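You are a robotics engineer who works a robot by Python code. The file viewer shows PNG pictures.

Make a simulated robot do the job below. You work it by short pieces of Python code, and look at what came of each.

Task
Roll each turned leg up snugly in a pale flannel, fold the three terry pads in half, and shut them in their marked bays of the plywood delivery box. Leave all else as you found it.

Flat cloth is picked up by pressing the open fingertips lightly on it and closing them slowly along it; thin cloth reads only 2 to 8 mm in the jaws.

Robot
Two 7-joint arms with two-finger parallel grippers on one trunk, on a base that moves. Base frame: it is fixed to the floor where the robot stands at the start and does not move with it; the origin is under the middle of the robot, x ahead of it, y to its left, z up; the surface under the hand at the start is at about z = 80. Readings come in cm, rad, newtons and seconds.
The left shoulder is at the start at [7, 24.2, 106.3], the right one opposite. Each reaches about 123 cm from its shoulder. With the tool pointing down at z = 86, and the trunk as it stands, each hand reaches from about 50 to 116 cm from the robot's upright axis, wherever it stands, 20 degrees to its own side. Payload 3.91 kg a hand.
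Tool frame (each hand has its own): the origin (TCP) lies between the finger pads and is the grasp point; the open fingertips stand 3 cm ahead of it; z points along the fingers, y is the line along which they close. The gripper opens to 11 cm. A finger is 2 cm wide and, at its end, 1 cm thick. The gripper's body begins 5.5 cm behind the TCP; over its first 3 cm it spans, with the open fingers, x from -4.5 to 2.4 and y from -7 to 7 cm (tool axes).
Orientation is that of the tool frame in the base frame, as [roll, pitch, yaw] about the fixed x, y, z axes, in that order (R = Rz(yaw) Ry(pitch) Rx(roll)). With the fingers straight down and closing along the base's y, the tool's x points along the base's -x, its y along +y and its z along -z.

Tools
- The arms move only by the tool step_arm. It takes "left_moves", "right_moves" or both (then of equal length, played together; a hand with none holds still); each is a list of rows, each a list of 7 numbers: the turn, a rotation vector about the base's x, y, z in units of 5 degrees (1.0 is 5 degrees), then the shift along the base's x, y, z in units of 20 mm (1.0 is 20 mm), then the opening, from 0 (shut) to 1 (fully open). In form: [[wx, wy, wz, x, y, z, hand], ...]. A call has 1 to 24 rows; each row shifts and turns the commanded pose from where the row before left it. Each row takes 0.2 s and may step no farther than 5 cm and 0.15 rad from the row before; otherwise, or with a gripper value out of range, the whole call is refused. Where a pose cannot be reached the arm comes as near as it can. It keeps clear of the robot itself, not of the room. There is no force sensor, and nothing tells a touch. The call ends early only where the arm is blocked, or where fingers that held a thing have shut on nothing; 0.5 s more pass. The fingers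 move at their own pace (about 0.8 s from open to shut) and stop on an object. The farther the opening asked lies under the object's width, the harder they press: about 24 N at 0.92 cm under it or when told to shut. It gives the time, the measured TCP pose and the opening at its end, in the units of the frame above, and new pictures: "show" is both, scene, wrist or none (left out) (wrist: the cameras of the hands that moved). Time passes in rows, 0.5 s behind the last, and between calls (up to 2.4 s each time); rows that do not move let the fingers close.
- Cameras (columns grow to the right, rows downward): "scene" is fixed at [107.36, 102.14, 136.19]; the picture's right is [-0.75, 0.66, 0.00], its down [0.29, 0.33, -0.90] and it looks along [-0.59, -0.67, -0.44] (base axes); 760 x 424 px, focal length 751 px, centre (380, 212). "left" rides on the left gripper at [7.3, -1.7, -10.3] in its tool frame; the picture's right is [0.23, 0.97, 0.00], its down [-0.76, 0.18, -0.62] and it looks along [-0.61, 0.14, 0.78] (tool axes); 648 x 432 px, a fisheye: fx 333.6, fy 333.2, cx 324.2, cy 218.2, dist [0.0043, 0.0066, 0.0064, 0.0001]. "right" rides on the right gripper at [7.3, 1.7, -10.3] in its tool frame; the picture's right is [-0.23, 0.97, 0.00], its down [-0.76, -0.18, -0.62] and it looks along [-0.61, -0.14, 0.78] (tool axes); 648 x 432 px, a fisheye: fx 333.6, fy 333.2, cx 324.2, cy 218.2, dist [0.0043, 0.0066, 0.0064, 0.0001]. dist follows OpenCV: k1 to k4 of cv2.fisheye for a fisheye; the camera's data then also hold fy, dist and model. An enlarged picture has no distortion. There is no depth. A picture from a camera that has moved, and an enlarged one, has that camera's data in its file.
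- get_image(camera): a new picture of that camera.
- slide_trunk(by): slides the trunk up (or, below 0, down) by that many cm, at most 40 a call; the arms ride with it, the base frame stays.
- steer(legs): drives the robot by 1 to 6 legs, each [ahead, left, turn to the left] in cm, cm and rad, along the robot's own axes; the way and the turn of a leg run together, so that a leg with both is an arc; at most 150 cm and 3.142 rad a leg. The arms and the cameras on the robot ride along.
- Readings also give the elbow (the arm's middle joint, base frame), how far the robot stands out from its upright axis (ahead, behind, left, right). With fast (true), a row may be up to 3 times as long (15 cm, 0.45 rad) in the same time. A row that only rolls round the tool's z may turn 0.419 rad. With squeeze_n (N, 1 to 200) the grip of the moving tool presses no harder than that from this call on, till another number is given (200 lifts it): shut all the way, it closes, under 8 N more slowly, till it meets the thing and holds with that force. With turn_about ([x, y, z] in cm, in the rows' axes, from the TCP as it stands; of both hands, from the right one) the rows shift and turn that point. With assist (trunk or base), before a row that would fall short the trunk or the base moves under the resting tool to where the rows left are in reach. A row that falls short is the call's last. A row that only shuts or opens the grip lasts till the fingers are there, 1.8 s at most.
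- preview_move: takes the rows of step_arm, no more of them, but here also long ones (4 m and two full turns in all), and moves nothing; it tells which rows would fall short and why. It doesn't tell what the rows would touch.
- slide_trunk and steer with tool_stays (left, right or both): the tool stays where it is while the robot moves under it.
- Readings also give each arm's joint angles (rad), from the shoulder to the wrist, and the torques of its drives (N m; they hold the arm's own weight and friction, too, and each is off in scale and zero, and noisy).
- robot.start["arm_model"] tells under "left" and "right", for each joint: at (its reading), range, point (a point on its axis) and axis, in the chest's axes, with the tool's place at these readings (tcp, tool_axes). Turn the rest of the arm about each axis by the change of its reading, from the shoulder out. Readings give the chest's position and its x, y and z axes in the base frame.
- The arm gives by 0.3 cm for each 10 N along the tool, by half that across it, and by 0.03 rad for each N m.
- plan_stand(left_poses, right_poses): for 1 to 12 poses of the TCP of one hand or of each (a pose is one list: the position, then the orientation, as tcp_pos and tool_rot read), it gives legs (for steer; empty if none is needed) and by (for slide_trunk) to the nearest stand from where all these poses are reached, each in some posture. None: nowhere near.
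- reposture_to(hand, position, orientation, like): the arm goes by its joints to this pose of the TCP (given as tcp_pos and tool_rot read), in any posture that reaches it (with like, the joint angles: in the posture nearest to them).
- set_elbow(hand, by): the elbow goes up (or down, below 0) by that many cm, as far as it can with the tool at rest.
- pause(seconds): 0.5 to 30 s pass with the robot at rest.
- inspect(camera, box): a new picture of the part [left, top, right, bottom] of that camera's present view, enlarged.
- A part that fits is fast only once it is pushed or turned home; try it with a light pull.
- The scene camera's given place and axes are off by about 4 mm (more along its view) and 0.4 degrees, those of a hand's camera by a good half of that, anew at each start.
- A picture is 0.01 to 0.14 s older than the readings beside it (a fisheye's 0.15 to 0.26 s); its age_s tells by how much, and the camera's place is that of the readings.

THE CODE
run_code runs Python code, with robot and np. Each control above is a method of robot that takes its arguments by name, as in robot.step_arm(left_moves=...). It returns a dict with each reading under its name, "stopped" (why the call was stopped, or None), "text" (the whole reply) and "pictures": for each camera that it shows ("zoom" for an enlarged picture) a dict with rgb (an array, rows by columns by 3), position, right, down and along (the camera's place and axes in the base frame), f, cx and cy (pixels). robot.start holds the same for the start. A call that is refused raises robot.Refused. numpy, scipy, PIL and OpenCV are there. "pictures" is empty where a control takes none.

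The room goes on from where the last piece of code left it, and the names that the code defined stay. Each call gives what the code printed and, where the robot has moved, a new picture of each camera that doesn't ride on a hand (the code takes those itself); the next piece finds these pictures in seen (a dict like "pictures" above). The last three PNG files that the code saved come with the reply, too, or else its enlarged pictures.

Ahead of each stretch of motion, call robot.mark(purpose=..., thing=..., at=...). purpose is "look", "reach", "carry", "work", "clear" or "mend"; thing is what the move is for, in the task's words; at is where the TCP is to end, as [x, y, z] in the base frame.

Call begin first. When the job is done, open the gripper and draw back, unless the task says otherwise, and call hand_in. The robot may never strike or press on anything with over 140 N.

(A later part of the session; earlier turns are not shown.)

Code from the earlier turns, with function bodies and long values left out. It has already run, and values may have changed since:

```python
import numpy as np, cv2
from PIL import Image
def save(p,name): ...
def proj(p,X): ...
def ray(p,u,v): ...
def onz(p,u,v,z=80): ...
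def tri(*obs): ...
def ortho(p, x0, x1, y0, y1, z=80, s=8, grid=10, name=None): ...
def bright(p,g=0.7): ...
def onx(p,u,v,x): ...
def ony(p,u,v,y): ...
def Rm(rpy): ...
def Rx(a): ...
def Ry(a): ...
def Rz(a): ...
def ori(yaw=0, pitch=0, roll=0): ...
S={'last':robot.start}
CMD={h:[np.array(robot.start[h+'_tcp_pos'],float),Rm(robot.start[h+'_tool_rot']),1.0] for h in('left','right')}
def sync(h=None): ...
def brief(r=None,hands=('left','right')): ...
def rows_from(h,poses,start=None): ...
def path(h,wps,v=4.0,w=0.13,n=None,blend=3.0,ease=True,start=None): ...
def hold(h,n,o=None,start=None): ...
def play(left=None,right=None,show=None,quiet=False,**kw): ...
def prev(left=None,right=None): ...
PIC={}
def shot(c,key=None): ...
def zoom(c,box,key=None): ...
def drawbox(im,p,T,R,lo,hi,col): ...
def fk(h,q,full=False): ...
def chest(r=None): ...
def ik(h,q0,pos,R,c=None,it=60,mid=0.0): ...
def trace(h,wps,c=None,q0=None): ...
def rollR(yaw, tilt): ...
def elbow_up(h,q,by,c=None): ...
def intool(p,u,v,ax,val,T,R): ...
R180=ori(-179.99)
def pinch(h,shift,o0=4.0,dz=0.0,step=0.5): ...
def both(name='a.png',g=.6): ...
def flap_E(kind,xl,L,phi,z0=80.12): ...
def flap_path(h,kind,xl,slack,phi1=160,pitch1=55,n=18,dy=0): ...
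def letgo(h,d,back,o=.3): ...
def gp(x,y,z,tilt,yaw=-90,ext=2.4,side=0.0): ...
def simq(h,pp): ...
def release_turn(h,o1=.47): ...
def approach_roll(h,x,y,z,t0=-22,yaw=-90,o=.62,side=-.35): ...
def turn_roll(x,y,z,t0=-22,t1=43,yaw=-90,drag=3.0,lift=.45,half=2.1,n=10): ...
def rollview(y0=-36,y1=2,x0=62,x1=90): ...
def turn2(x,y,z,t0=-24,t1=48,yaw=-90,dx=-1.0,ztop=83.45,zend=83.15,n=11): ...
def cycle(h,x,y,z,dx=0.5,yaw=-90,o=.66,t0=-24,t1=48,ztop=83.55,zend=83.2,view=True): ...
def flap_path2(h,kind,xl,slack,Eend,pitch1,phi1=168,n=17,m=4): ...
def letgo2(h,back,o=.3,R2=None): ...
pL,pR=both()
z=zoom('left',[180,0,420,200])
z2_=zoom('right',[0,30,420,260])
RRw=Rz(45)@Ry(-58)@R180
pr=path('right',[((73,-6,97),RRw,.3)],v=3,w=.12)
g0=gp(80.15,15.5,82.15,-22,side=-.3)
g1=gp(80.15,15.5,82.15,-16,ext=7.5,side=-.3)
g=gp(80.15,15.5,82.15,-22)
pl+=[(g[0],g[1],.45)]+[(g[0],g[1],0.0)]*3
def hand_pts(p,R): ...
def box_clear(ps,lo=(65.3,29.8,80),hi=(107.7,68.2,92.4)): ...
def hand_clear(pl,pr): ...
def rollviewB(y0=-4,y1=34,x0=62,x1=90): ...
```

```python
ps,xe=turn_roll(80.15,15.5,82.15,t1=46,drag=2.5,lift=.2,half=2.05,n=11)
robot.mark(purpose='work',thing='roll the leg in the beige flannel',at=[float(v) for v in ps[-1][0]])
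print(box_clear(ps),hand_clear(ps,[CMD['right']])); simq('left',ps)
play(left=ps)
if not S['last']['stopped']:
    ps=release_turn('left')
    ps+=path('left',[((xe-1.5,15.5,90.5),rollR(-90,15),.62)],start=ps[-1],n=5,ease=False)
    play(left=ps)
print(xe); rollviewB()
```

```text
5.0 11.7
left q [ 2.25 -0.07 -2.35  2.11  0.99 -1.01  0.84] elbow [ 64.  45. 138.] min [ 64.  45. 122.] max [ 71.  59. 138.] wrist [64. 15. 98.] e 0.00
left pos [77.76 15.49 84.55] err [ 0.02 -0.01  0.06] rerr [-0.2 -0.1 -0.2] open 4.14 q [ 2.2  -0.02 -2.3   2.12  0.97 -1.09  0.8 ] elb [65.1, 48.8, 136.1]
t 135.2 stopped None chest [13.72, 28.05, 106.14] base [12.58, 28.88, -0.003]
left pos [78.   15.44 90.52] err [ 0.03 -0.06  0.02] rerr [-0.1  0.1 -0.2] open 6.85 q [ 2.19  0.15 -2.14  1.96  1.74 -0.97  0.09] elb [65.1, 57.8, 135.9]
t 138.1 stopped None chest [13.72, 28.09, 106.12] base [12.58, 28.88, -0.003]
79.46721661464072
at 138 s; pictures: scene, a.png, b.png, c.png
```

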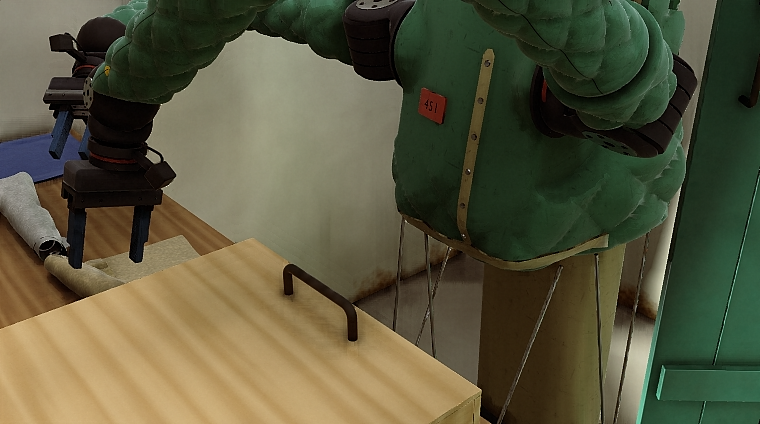

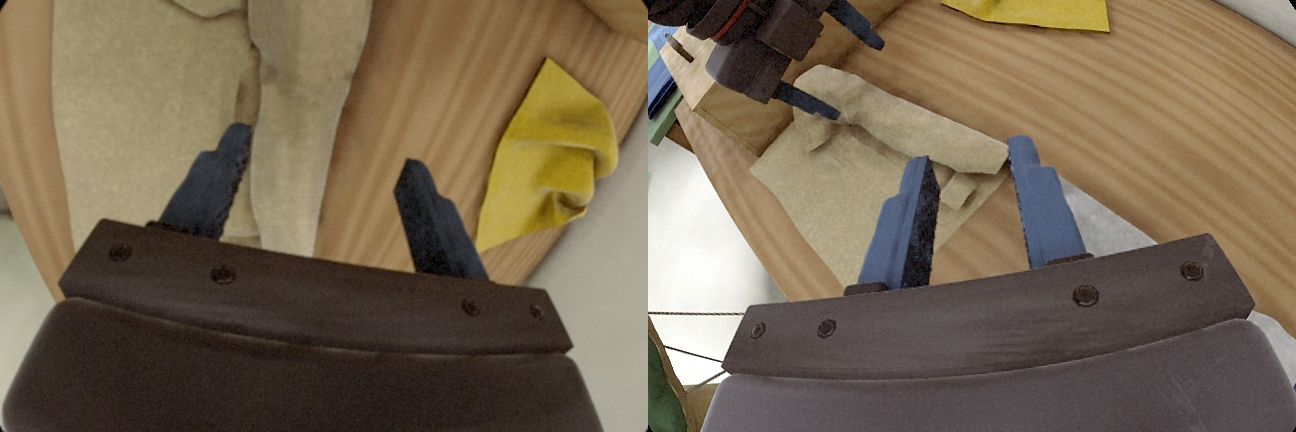

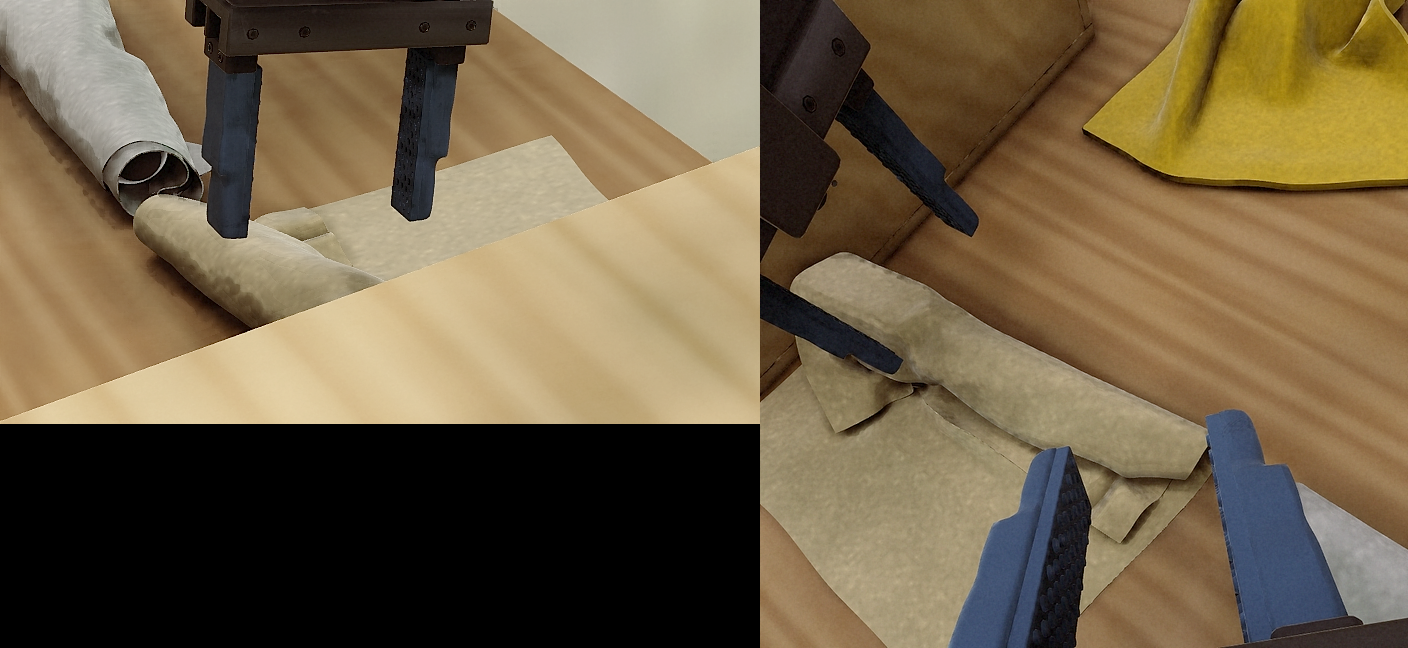

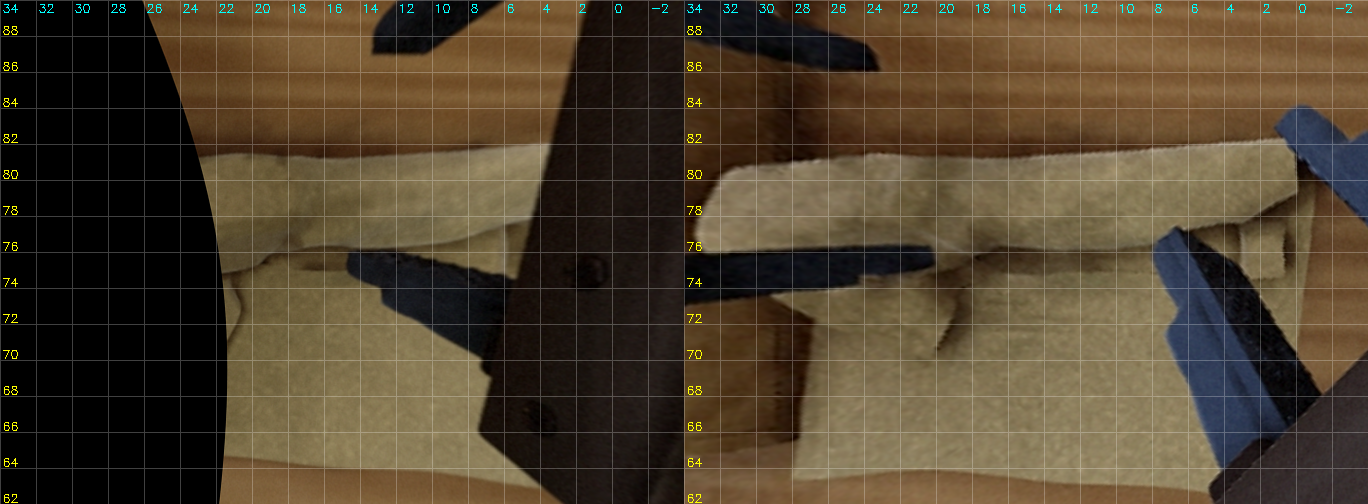

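```python
robot.mark(purpose='work',thing='roll the leg in the beige flannel',at=[77.5,15.5,84.6])
ps=approach_roll('left',78.7,15.5,82.25,t0=-23,o=.6)
play(left=ps)
if S['last']['left_opening']>3.5:
    ps,xe=turn_roll(78.7,15.5,82.25,t0=-23,t1=47,drag=3.5,lift=.25,half=2.1,n=11)
    play(left=ps)
    if not S['last']['stopped']:
        ps=release_turn('left')
        ps+=path('left',[((xe-1.5,15.5,90.5),rollR(-90,15),.62)],start=ps[-1],n=5,ease=False)
        play(left=ps)
print(xe); rollviewB()
```

```text
left pos [79.73 15.49 84.47] err [ 0.09 -0.01  0.01] rerr [-0.   0.2  0. ] open 4.09 q [ 1.88  0.2  -2.03  1.65  2.27 -1.29 -0.38] elb [71.6, 60.0, 121.1]
t 140.9 stopped None chest [13.82, 28.11, 106.08] base [12.58, 28.88, -0.003]
left pos [77.18 15.44 84.55] err [ 0.09 -0.06  0.02] rerr [ 0.   0.1 -0.1] open 4.09 q [ 2.25 -0.07 -2.33  2.13  0.98 -1.06  0.85] elb [63.6, 46.4, 137.7]
t 143.6 stopped None chest [13.71, 28.03, 106.03] base [12.58, 28.88, -0.003]
left pos [77.49 15.58 90.47] err [ 0.15  0.08 -0.03] rerr [0.1 0.  0. ] open 6.7 q [ 2.24  0.12 -2.18  1.97  1.77 -0.92  0.09] elb [63.8, 56.5, 137.8]
t 147.0 stopped None chest [13.73, 28.09, 106.08] base [12.58, 28.88, -0.003]
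78.8448877973335
at 147 s; pictures: scene, a.png, b.png, c.png
```

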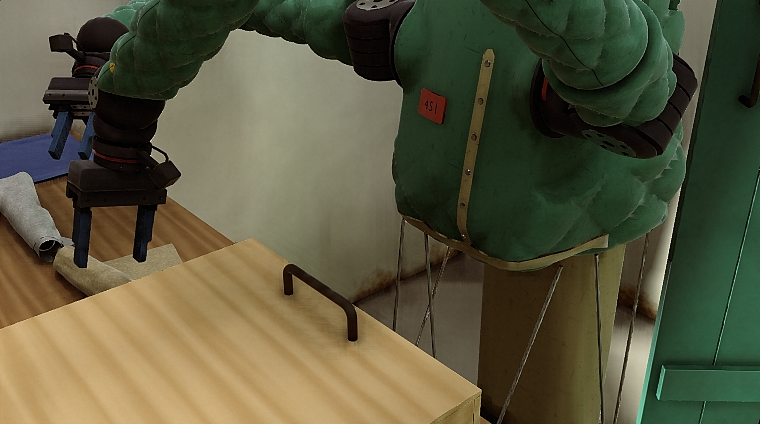

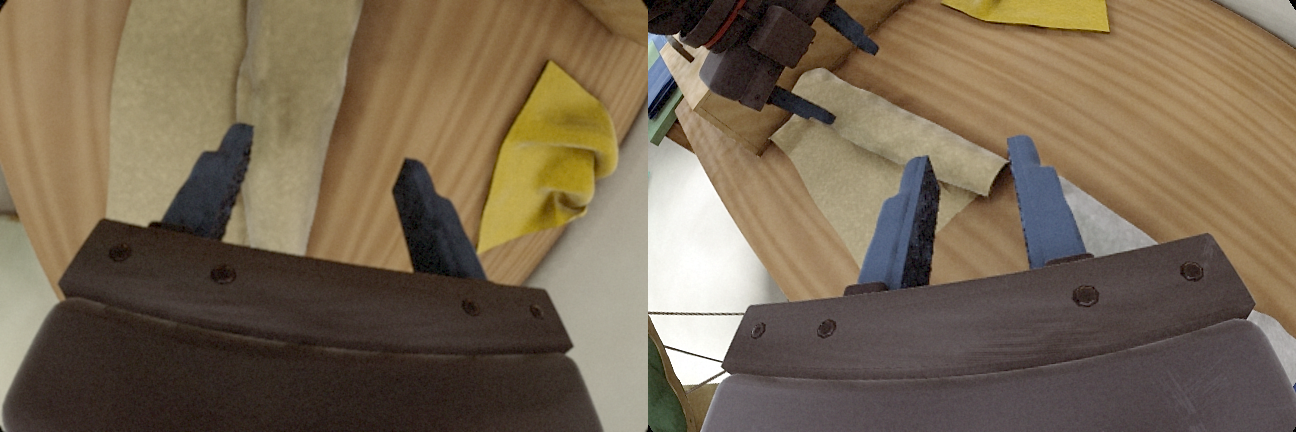

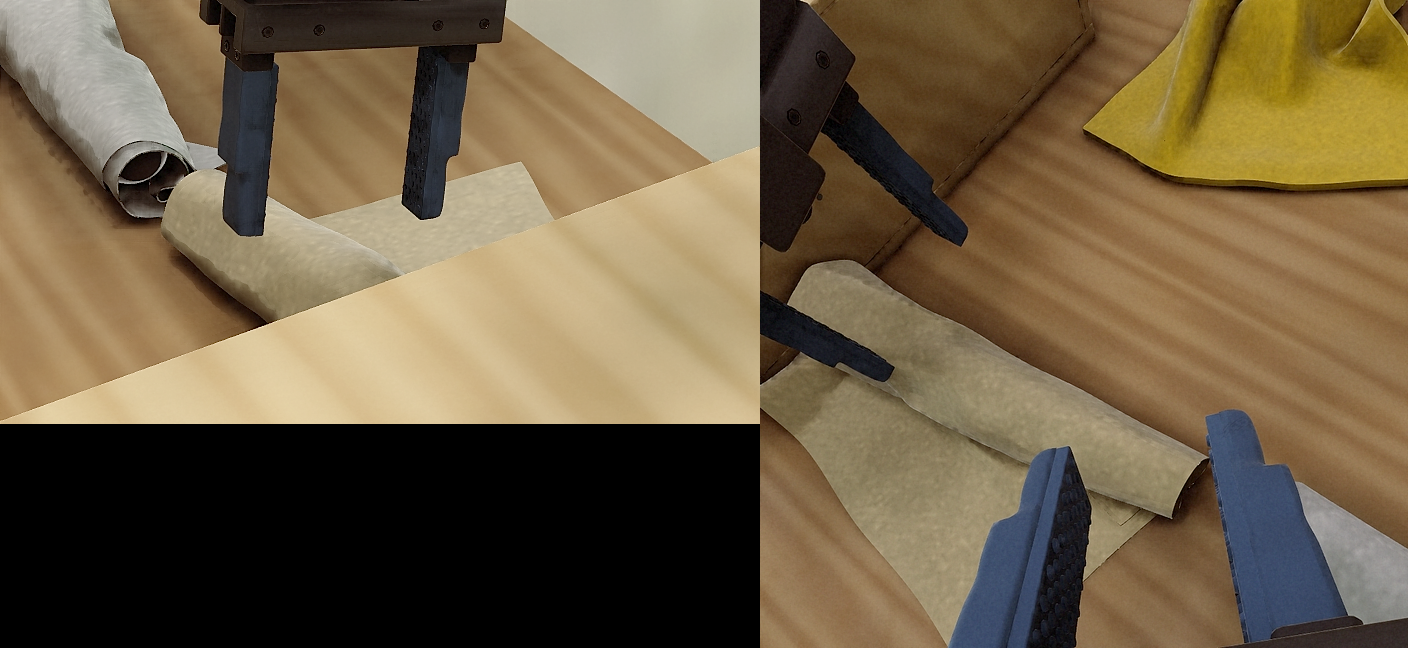

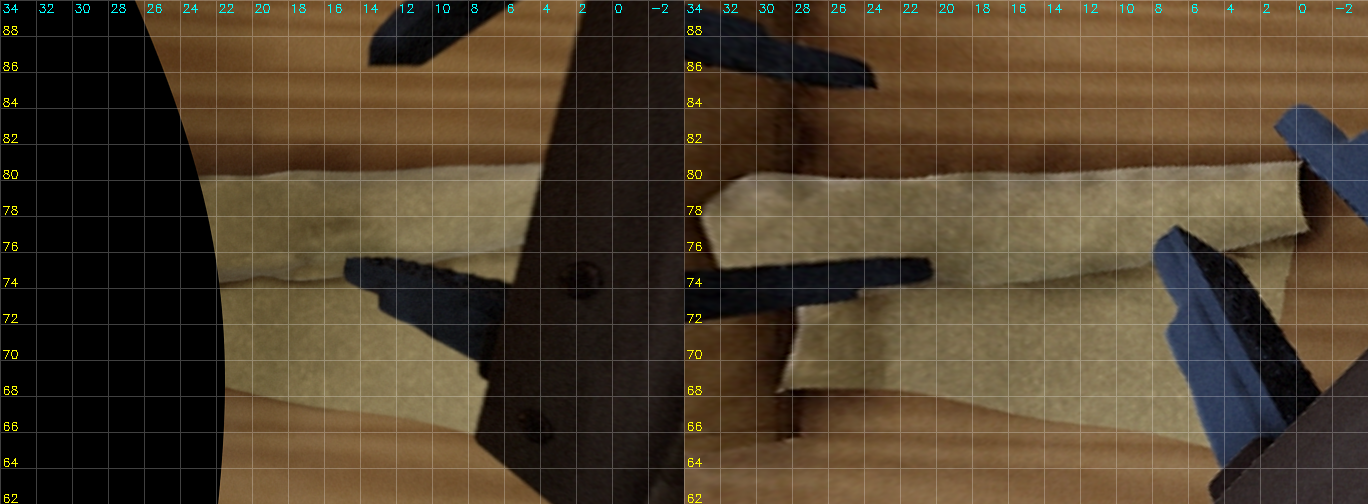

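```python
def cycleB(x,y,z,dy=0,drag=4.2,o=.66,t1=48,half=2.15,lift=.3):
    ps=approach_roll('left',x,y,z,t0=-24,o=o,side=-.45)
    play(left=ps)
    if S['last']['left_opening']<3.5 or S['last']['stopped']: return
    ps,xe=turn_roll(x,y,z,t0=-24,t1=t1,drag=drag,lift=lift,half=half,n=11)
    ps=[(p+[0,dy*(i+1)/len(ps),0],R,g) for i,(p,R,g) in enumerate(ps)]
    play(left=ps)
    if S['last']['stopped']: return
    ps=release_turn('left',o1=(S['last']['left_opening']+1.1)/11)
    ps+=path('left',[((xe-1.5,y+dy,90.5),rollR(-90,15),o)],start=ps[-1],n=5,ease=False)
    play(left=ps); print(xe)
robot.mark(purpose='work',thing='roll the leg in the beige flannel',at=[76.8,14.4,84.7])
cycleB(77.7,15.5,82.35,dy=-1.1)
rollviewB()
```

```text
left pos [78.82 15.55 84.51] err [ 0.14  0.05 -0.03] rerr [0.1 0.2 0. ] open 4.22 q [ 1.91  0.19 -2.06  1.67  2.31 -1.27 -0.4 ] elb [71.3, 59.7, 122.2]
t 150.3 stopped None chest [13.79, 28.12, 106.06] base [12.58, 28.88, -0.003]
left pos [76.72 14.5  84.62] err [0.13 0.1  0.05] rerr [ 0.1  0.  -0.2] open 4.2 q [ 2.25 -0.09 -2.32  2.13  0.98 -1.08  0.87] elb [63.4, 45.2, 137.7]
t 153.0 stopped None chest [13.69, 28.02, 106.06] base [12.58, 28.88, -0.003]
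left pos [77.02 14.4  90.54] err [0.15 0.   0.04] rerr [-0.1  0.   0. ] open 7.27 q [ 2.18  0.14 -2.12  1.97  1.72 -0.99  0.12] elb [65.4, 57.3, 135.5]
t 156.4 stopped None chest [13.74, 28.1, 106.13] base [12.58, 28.88, -0.003]
78.36961502787156
at 156 s; pictures: scene, a.png, b.png, c.png
```

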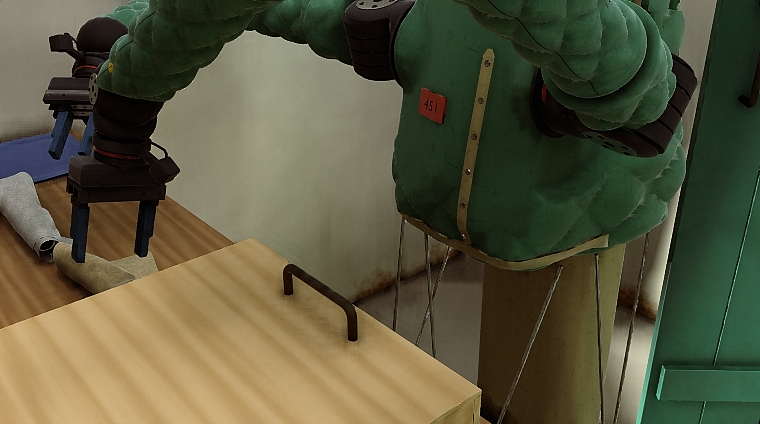

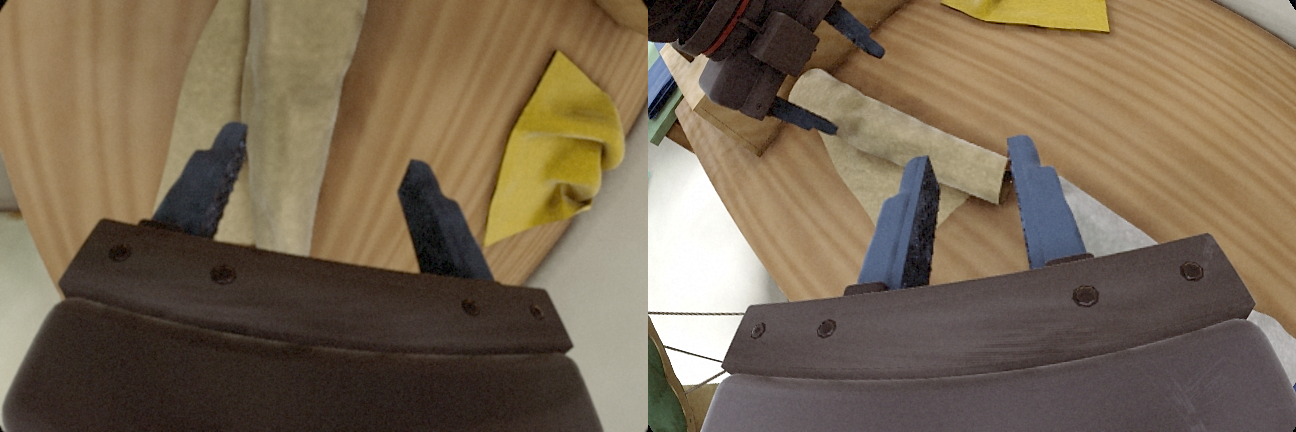

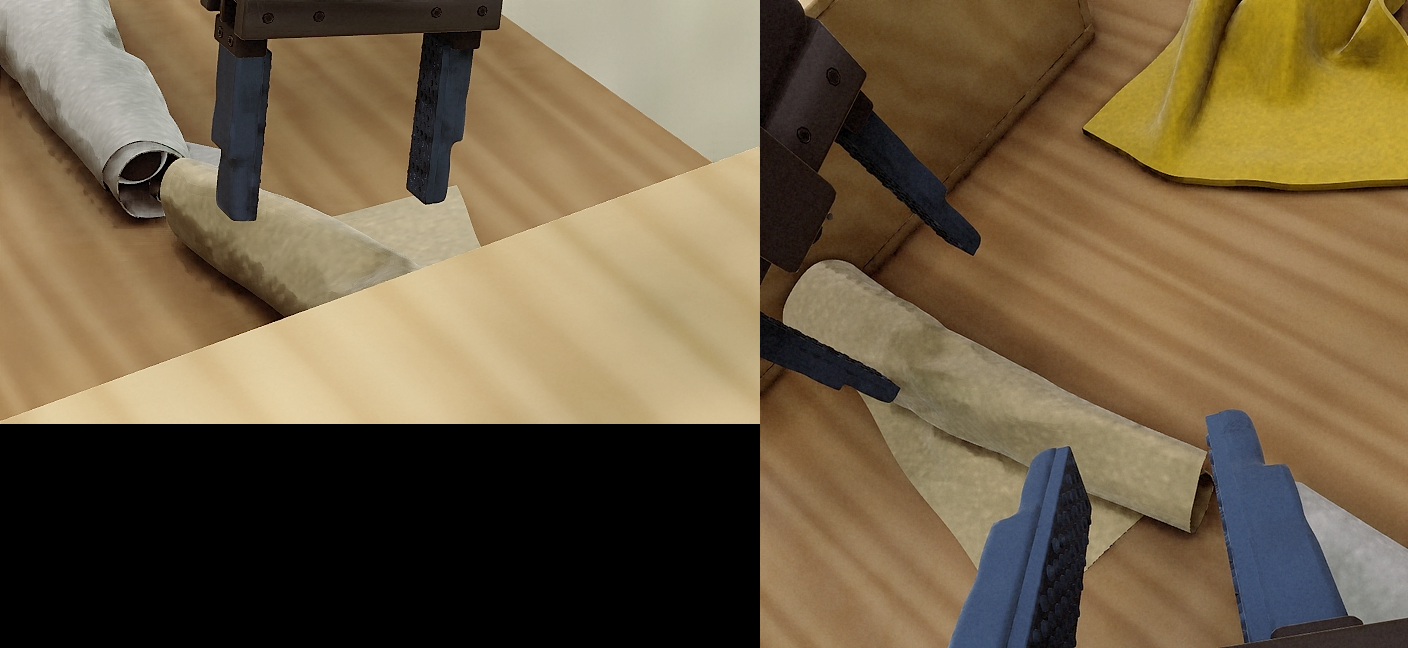

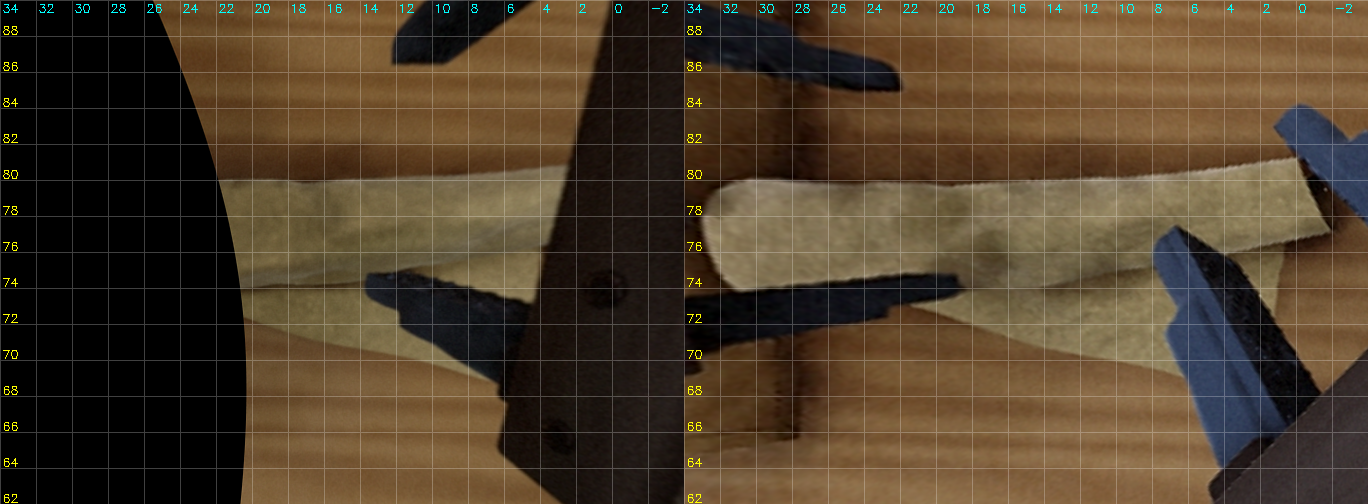

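```python
robot.mark(purpose='work',thing='roll the leg in the beige flannel',at=[76.6,14.4,84.7])
cycleB(77.25,14.4,82.4,drag=4.5,half=2.2)
rollviewB()
```

```text
left pos [78.32 14.37 84.56] err [ 0.09 -0.03 -0.03] rerr [-0.1  0.1  0. ] open 4.14 q [ 1.87  0.19 -2.    1.66  2.27 -1.3  -0.36] elb [71.8, 59.6, 120.5]
t 160.0 stopped None chest [13.82, 28.1, 106.06] base [12.58, 28.88, -0.003]
left pos [76.42 14.4  84.61] err [ 0.07  0.   -0.02] rerr [-0.  -0.1 -0.2] open 4.14 q [ 2.24 -0.09 -2.31  2.13  0.97 -1.09  0.87] elb [63.7, 45.4, 137.5]
t 162.6 stopped None chest [13.71, 28.01, 106.11] base [12.58, 28.88, -0.003]
left pos [76.71 14.36 90.4 ] err [ 0.07 -0.04 -0.1 ] rerr [-0.2  0.2 -0.1] open 7.29 q [ 2.22  0.12 -2.16  1.97  1.76 -0.94  0.11] elb [64.3, 55.9, 137.3]
t 165.2 stopped None chest [13.8, 28.13, 106.09] base [12.58, 28.87, -0.003]
78.13751305177554
at 165 s; pictures: scene, a.png, b.png, c.png
```

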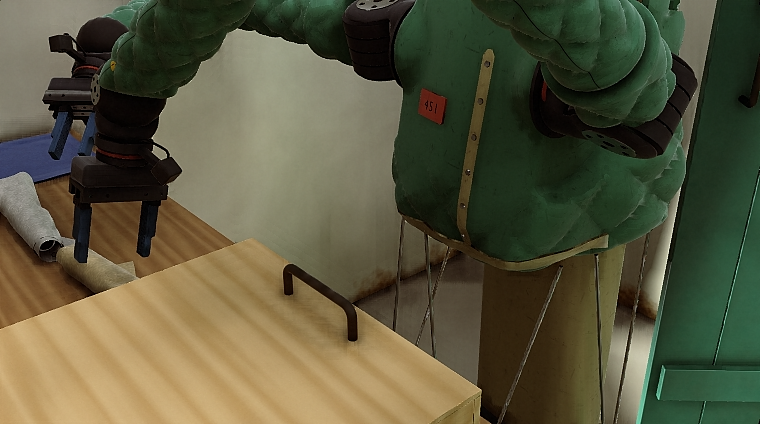

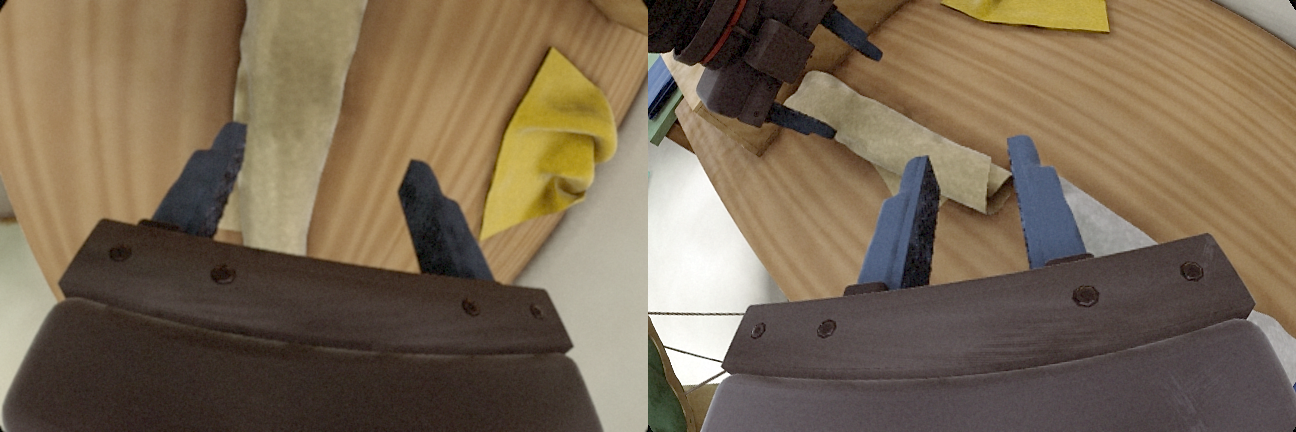

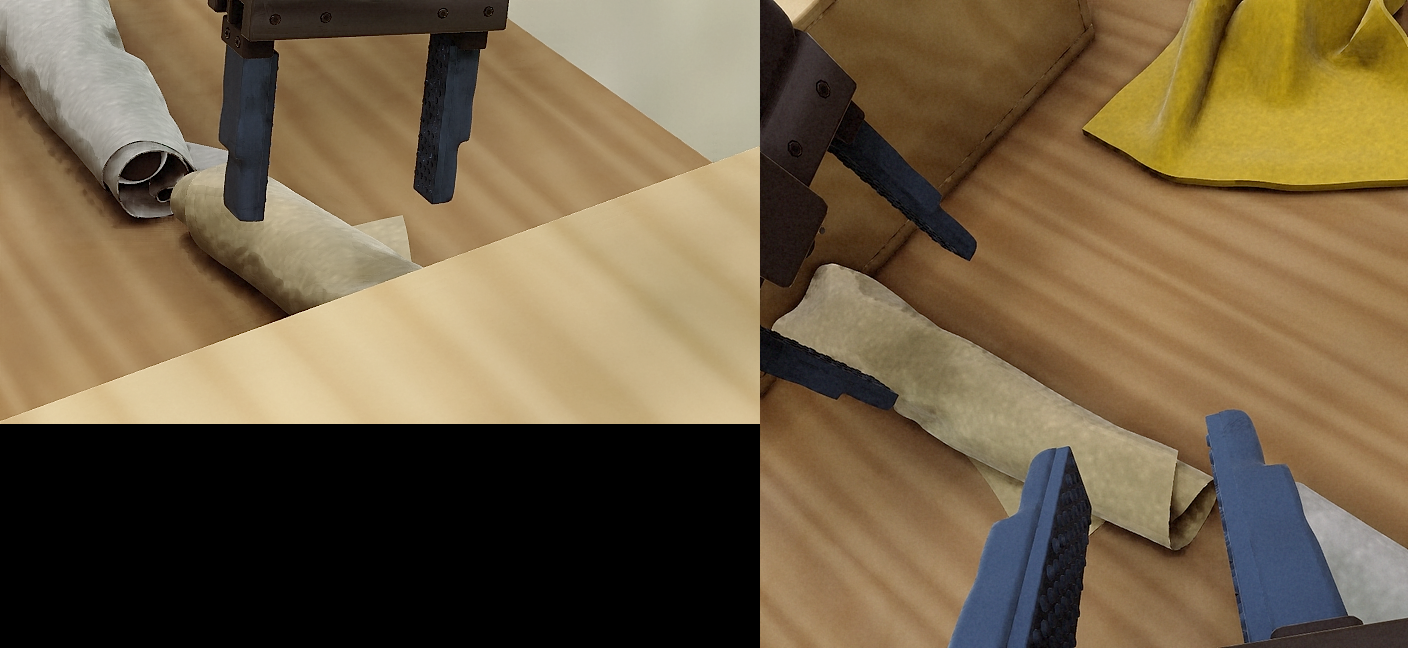

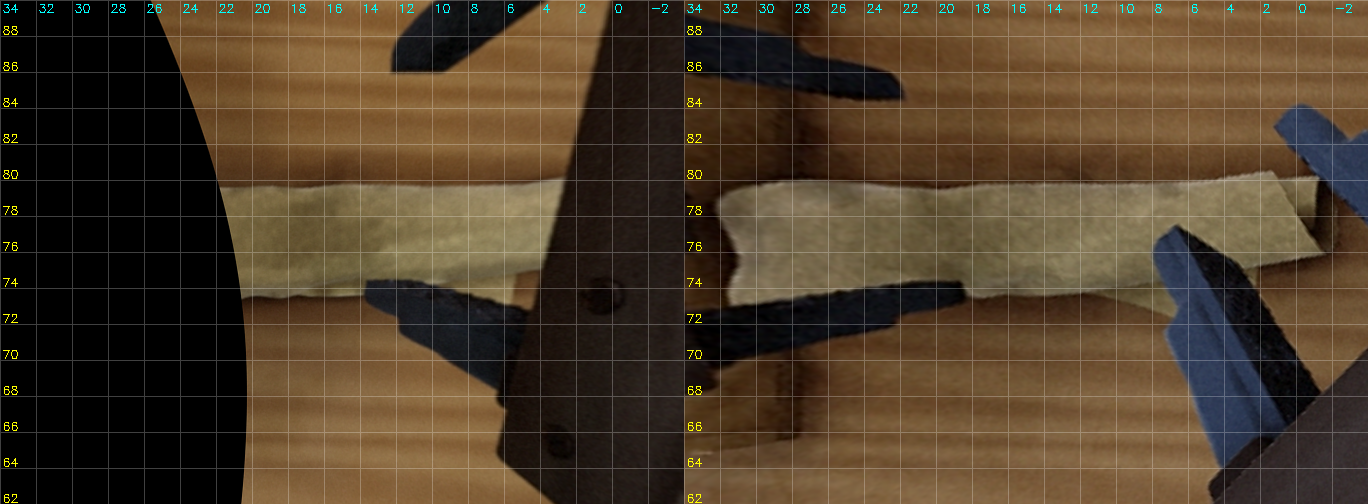

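```python
robot.mark(purpose='work',thing='roll the leg in the beige flannel',at=[76.6,14.0,84.7])
cycleB(76.8,14.4,82.45,drag=4.8,half=2.2,dy=-.3)
rollviewB()
```

```text
left pos [77.87 14.33 84.57] err [ 0.09 -0.07 -0.07] rerr [ 0.1  0.1 -0.1] open 4.26 q [ 1.89  0.18 -2.03  1.67  2.29 -1.28 -0.36] elb [71.6, 59.1, 121.5]
t 168.2 stopped None chest [13.81, 28.11, 106.16] base [12.58, 28.88, -0.003]
left pos [76.19 14.   84.62] err [-0.01 -0.1  -0.06] rerr [ 0.2  0.1 -0.2] open 4.26 q [ 2.24 -0.09 -2.31  2.13  0.98 -1.09  0.87] elb [63.5, 44.9, 137.6]
t 170.9 stopped None chest [13.67, 28.01, 106.09] base [12.58, 28.88, -0.003]
left pos [76.56 13.99 90.42] err [ 0.07 -0.11 -0.08] rerr [-0.2  0.2 -0.1] open 7.35 q [ 2.22  0.11 -2.15  1.97  1.76 -0.94  0.11] elb [64.4, 55.7, 137.1]
t 174.1 stopped None chest [13.74, 28.09, 106.04] base [12.58, 28.88, -0.003]
77.98751305177554
at 174 s; pictures: scene, a.png, b.png, c.png
```

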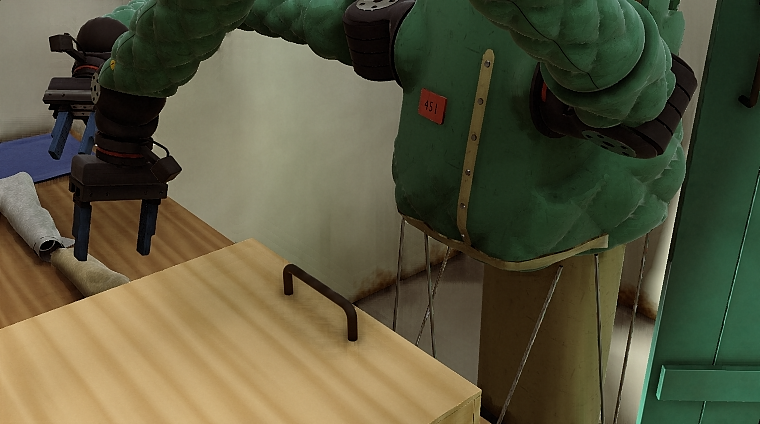

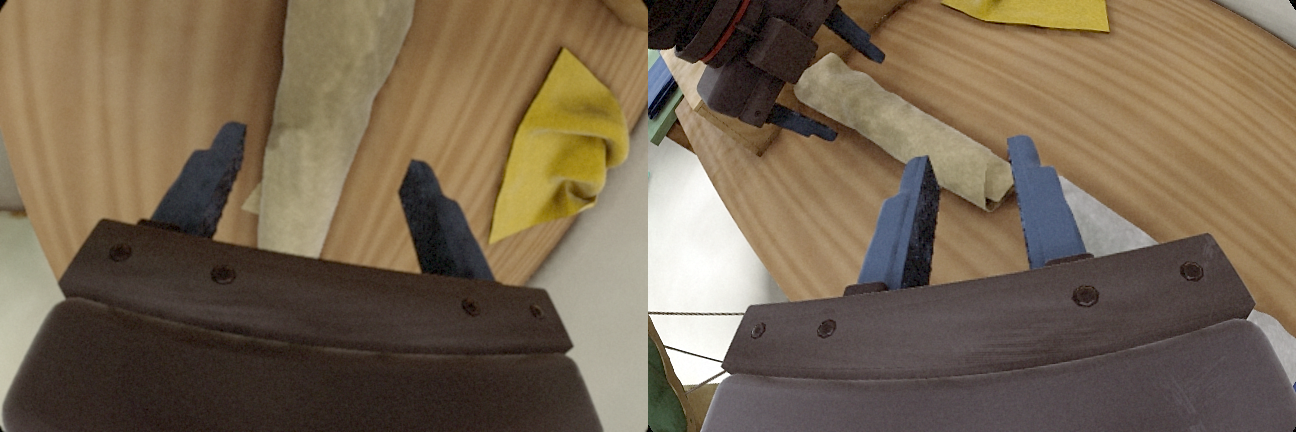

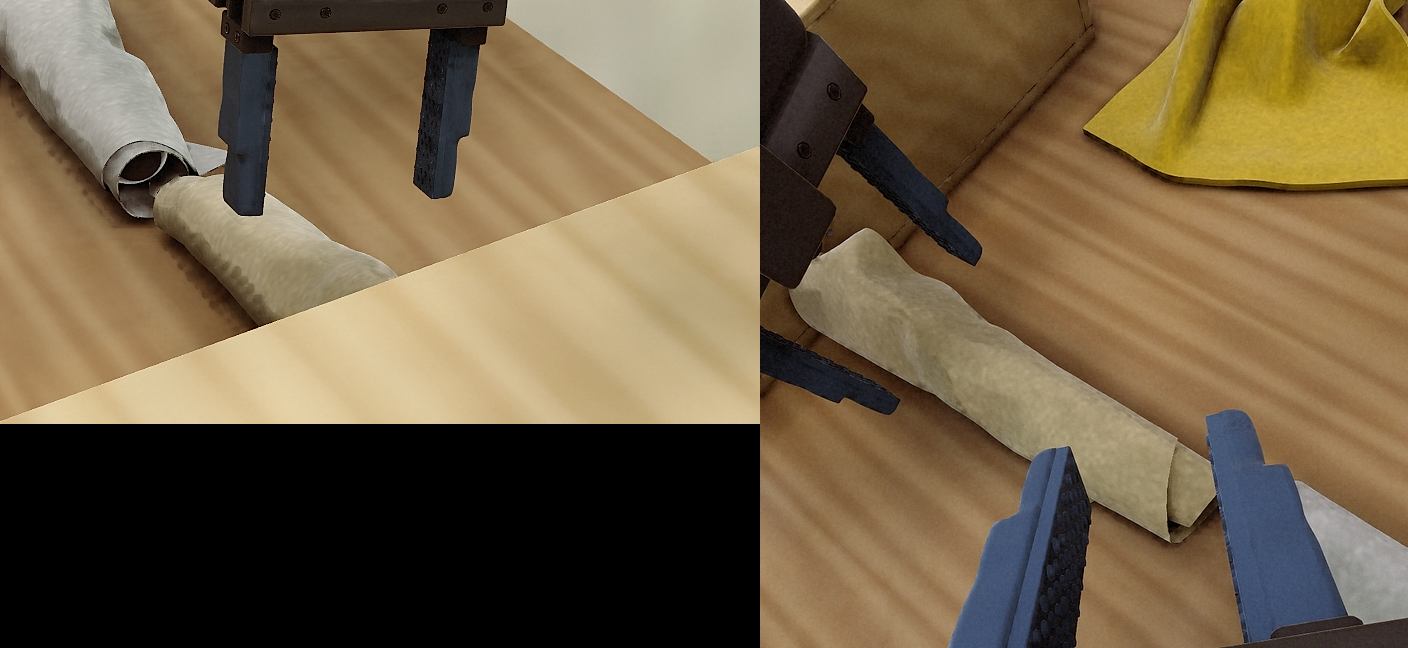

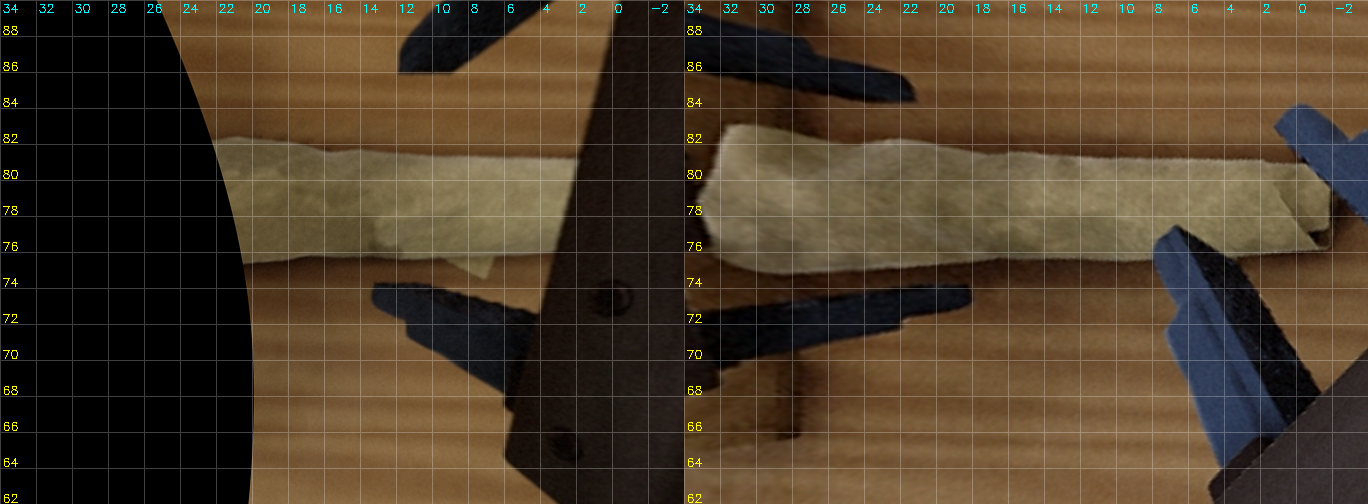

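```python
HX,HZ=107.9,92.0
def bar(al):
    a=np.radians(al); u=np.array([-np.cos(a),0,np.sin(a)]); n=np.array([np.sin(a),0,np.cos(a)])
    return np.array([HX,49.4,HZ])+38.4*u+4.27*n
def lidpose(al,pitch,ext=0.7):
    R=rollR(-90,pitch); return bar(al)-ext*R[:,2],R
cp,cR=chest()
for dz in(15,20):
    c=(cp+[0,0,dz],cR); print(dz)
    trace('left',[lidpose(a,p_) for a,p_ in[(0,12),(20,12),(45,12),(70,12),(85,12),(95,9),(98,8)]],c)
for a,p_ in[(90,10),(93,10),(95,9),(98,8),(100,8)]:
    p,R=lidpose(a,p_); print(a,np.round(bar(a),1),'hand max x',hand_pts(p,R)[:,0].max().round(1))
print(onz(PIC['l5'],190,83,92.0),onz(PIC['l5'],197,85,92),onz(PIC['l5'],186,83,92.0))
```

```text
15
left [69. 49. 97.] err 0.0 [ 2.25  0.79 -2.5   2.38  1.37 -0.93 -0.07] elbow [ 53.  89. 144.]
left [ 73.  49. 110.] err 0.0 [ 2.47  0.79 -2.47  2.29  1.72 -0.99 -0.32] elbow [ 47.  88. 151.]
left [ 84.  49. 123.] err 0.0 [ 2.54  0.7  -2.4   1.99  2.01 -1.12 -0.62] elbow [ 47.  85. 155.]
left [ 99.  49. 130.] err 0.0 [ 2.41  0.55 -2.34  1.55  2.15 -1.23 -0.88] elbow [ 54.  77. 155.]
left [109.  49. 131.] err 0.0 [ 2.28  0.43 -2.31  1.23  2.2  -1.29 -1.03] elbow [ 60.  72. 152.]
left [115.  49. 131.] err 0.0 [ 2.15  0.32 -2.29  0.92  2.25 -1.4  -1.18] elbow [ 65.  66. 148.]
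left [117.  49. 130.] err 0.0 [ 2.1   0.28 -2.28  0.8   2.27 -1.45 -1.22] elbow [ 67.  64. 146.]
20
left [69. 49. 97.] err 0.0 [ 2.15  0.77 -2.52  2.36  1.24 -0.9   0.01] elbow [ 56.  88. 146.]
left [ 73.  49. 110.] err 0.0 [ 2.4   0.77 -2.5   2.3   1.61 -0.94 -0.25] elbow [ 50.  88. 154.]
left [ 84.  49. 123.] err 0.0 [ 2.5   0.69 -2.44  2.02  1.95 -1.04 -0.58] elbow [ 48.  84. 159.]
left [ 99.  49. 130.] err 0.0 [ 2.39  0.55 -2.38  1.6   2.13 -1.15 -0.85] elbow [ 55.  78. 159.]
left [109.  49. 131.] err 0.0 [ 2.26  0.44 -2.35  1.28  2.19 -1.21 -1.01] elbow [ 61.  72. 156.]
left [115.  49. 131.] err 0.0 [ 2.13  0.33 -2.32  0.98  2.25 -1.32 -1.15] elbow [ 66.  67. 152.]
left [117.  49. 130.] err 0.0 [ 2.09  0.29 -2.32  0.88  2.27 -1.37 -1.2 ] elbow [ 67.  65. 150.]
90 [112.2  49.4 130.4] hand max x 117.3
93 [114.2  49.4 130.1] hand max x 119.3
95 [115.5  49.4 129.9] hand max x 120.8
98 [117.5  49.4 129.4] hand max x 122.8
100 [118.8  49.4 129.1] hand max x 124.1
[108.05  34.51  92.  ] [108.4   34.46  92.  ] [107.84  34.49  92.  ]
at 174 s; pictures: none, as the robot has not moved
```

```python
robot.mark(purpose='reach',thing='handle of the delivery box lid',at=[69.4,49.4,97])
r=robot.slide_trunk(by=15); S['last']=r; sync(); brief()
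p0,R0=lidpose(0,12)
pl=path('left',[(p0-R0[:,2]*7.5+[0,-3,0],R0,.4),(p0-R0[:,2]*5.5,R0,.4)],v=4,blend=2)
prev(left=pl); simq('left',pl)
play(left=pl)
pL,pR=both()
Image.fromarray(ortho(bright(pL,.9),58,82,36,62,z=96.27,s=26,grid=2)).save('b.png')
```

```text
left pos [ 76.61  13.98 105.35] err [0. 0. 0.] rerr [0. 0. 0.] open 7.35 q [ 2.22  0.11 -2.15  1.97  1.76 -0.94  0.12] elb [64.4, 55.8, 152.1]
right pos [ 73.12  -6.03 111.96] err [0. 0. 0.] rerr [0. 0. 0.] open 3.3 q [ 1.35  1.58 -1.31  2.37 -1.56  0.59  0.02] elb [23.2, -49.8, 121.3]
t 176.5 stopped None chest [13.87, 27.99, 121.05] base [12.58, 28.88, -0.003]
every row is in reach
left q [ 2.35  0.83 -2.48  2.41  1.49 -0.98 -0.13] elbow [ 50.  90. 146.] min [ 50.  57. 146.] max [ 65.  90. 153.] wrist [ 64.  49. 121.] e 0.00
left pos [ 68.15  49.51 102.43] err [-0.06  0.11  0.1 ] rerr [-0.   0.1  0. ] open 4.56 q [ 2.1   0.96 -2.16  2.43  1.44 -1.22 -0.14] elb [49.8, 95.4, 136.3]
t 179.2 stopped None chest [13.75, 28.43, 121.08] base [12.58, 28.87, -0.003]
at 179 s; pictures: scene, a.png, b.png
```

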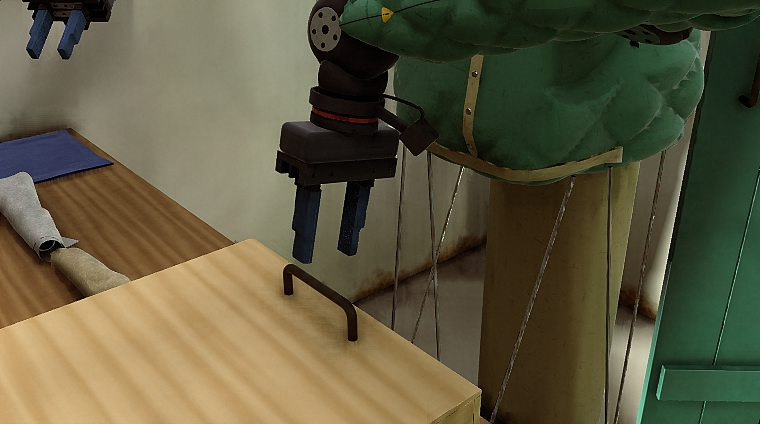

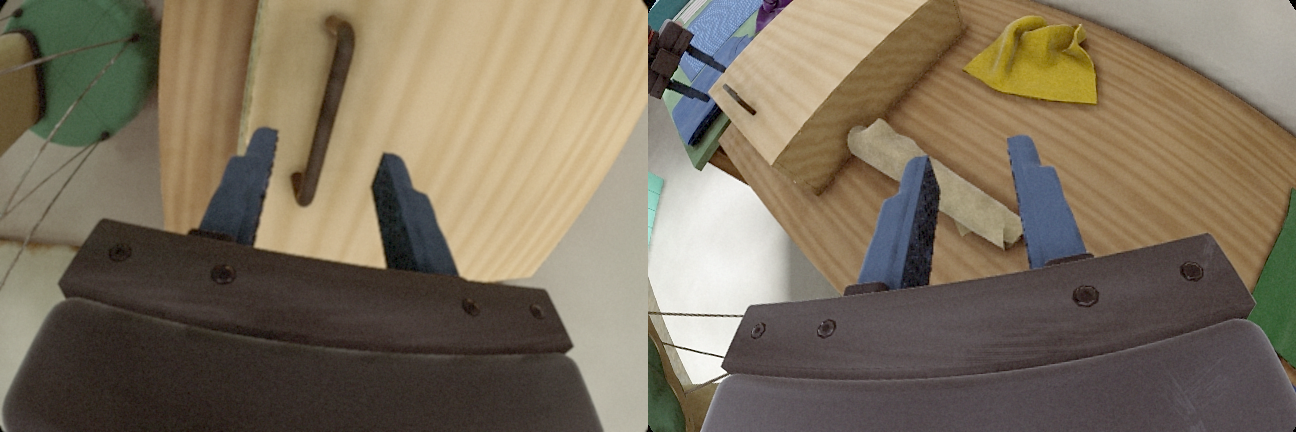

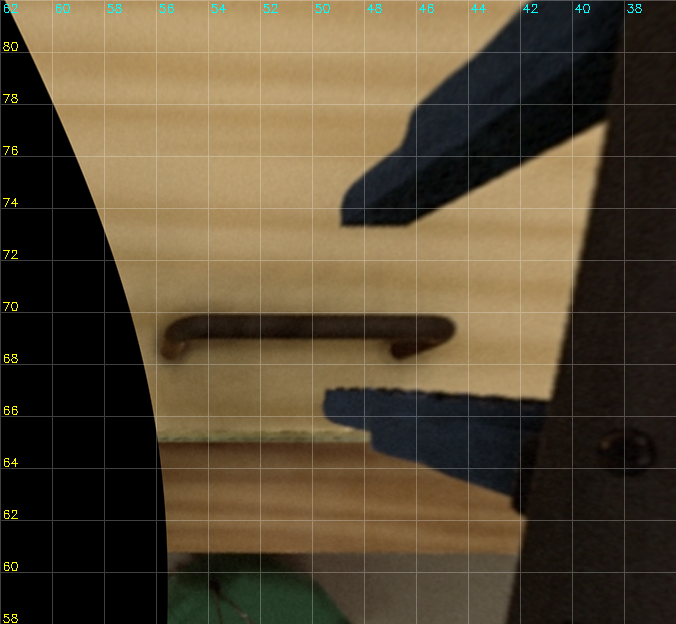

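```python
def crop(p,u,v,r=40,s=6):
    im=p['rgb']; pad=cv2.copyMakeBorder(im,r,r,r,r,cv2.BORDER_CONSTANT)
    c=pad[int(v):int(v)+2*r,int(u):int(u)+2*r]
    return cv2.resize((255*(c/255.)**.6).astype(np.uint8),None,fx=s,fy=s,interpolation=cv2.INTER_CUBIC)
Image.fromarray(np.hstack([crop(PIC['zB'],117,453),crop(PIC['l5'],192,84),crop(PIC['yel2'],580,452)])).save('a.png')
print(tri((PIC['zB'],117,453),(PIC['l5'],192,84)),tri((PIC['zB'],117,453),(PIC['l5'],192,84),(PIC['yel2'],576,454)))
print('lid corner',tri((PIC['zB'],75,547),(PIC['l5'],176,162)))
```

```text
(array([108.06,  34.4 ,  91.74]), array([0.01, 0.01])) (array([107.91,  34.57,  92.06]), array([0.06, 0.26, 0.31]))
lid corner (array([107.56,  30.21,  92.37]), array([0.06, 0.06]))
at 179 s; pictures: a.png
```

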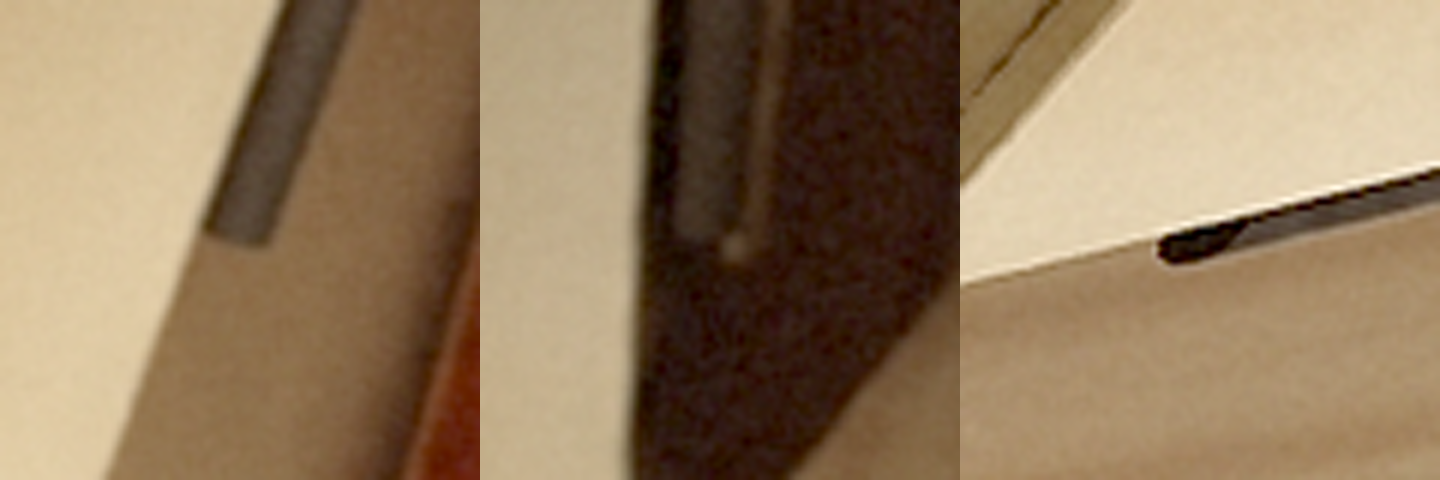

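```python
HX,HZ=107.9,91.85
def bar(al):
    a=np.radians(al); u=np.array([-np.cos(a),0,np.sin(a)]); n=np.array([np.sin(a),0,np.cos(a)])
    return np.array([HX,49.4,HZ])+38.45*u+4.42*n
p0,R0=lidpose(0,12)
pl=path('left',[(p0,R0,.3)],n=4)+[(p0,R0,0.0)]
play(left=pl,squeeze_n=14)
if .6<S['last']['left_opening']<1.6:
    robot.mark(purpose='work',thing='open the delivery box lid',at=[float(v) for v in lidpose(95,9)[0]])
    wt=np.r_[.3,.65,np.ones(12),.8,.5]; A=np.cumsum(wt)/wt.sum()*75
    pl=[(*lidpose(a,12),0.0) for a in A]
    prev(left=pl)
    play(left=pl); print(S['last']['left_joint torques'])
pL,pR=both()
```

```text
left pos [69.18 49.47 97.05] err [-0.12  0.07  0.1 ] rerr [-0.  -0.2 -0.2] open 0.99 q [ 1.99  0.95 -2.17  2.4   1.31 -1.19 -0.11] elb [51.9, 95.0, 133.0]
t 181.8 stopped None chest [13.71, 28.41, 121.16] base [12.58, 28.88, -0.003]
every row is in reach
left pos [101.93  49.32 131.06] err [-0.14 -0.08  0.24] rerr [-0.2 -0.1 -0.6] open 0.99 q [ 2.15  0.63 -1.92  1.47  1.88 -1.48 -0.81] elb [58.8, 82.0, 145.2]
t 185.4 stopped None chest [13.87, 28.27, 121.07] base [12.58, 28.88, -0.003]
[57.69, -6.12, 20.38, -6.26, -0.37, 0.0, 0.24]
at 185 s; pictures: scene, a.png
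```

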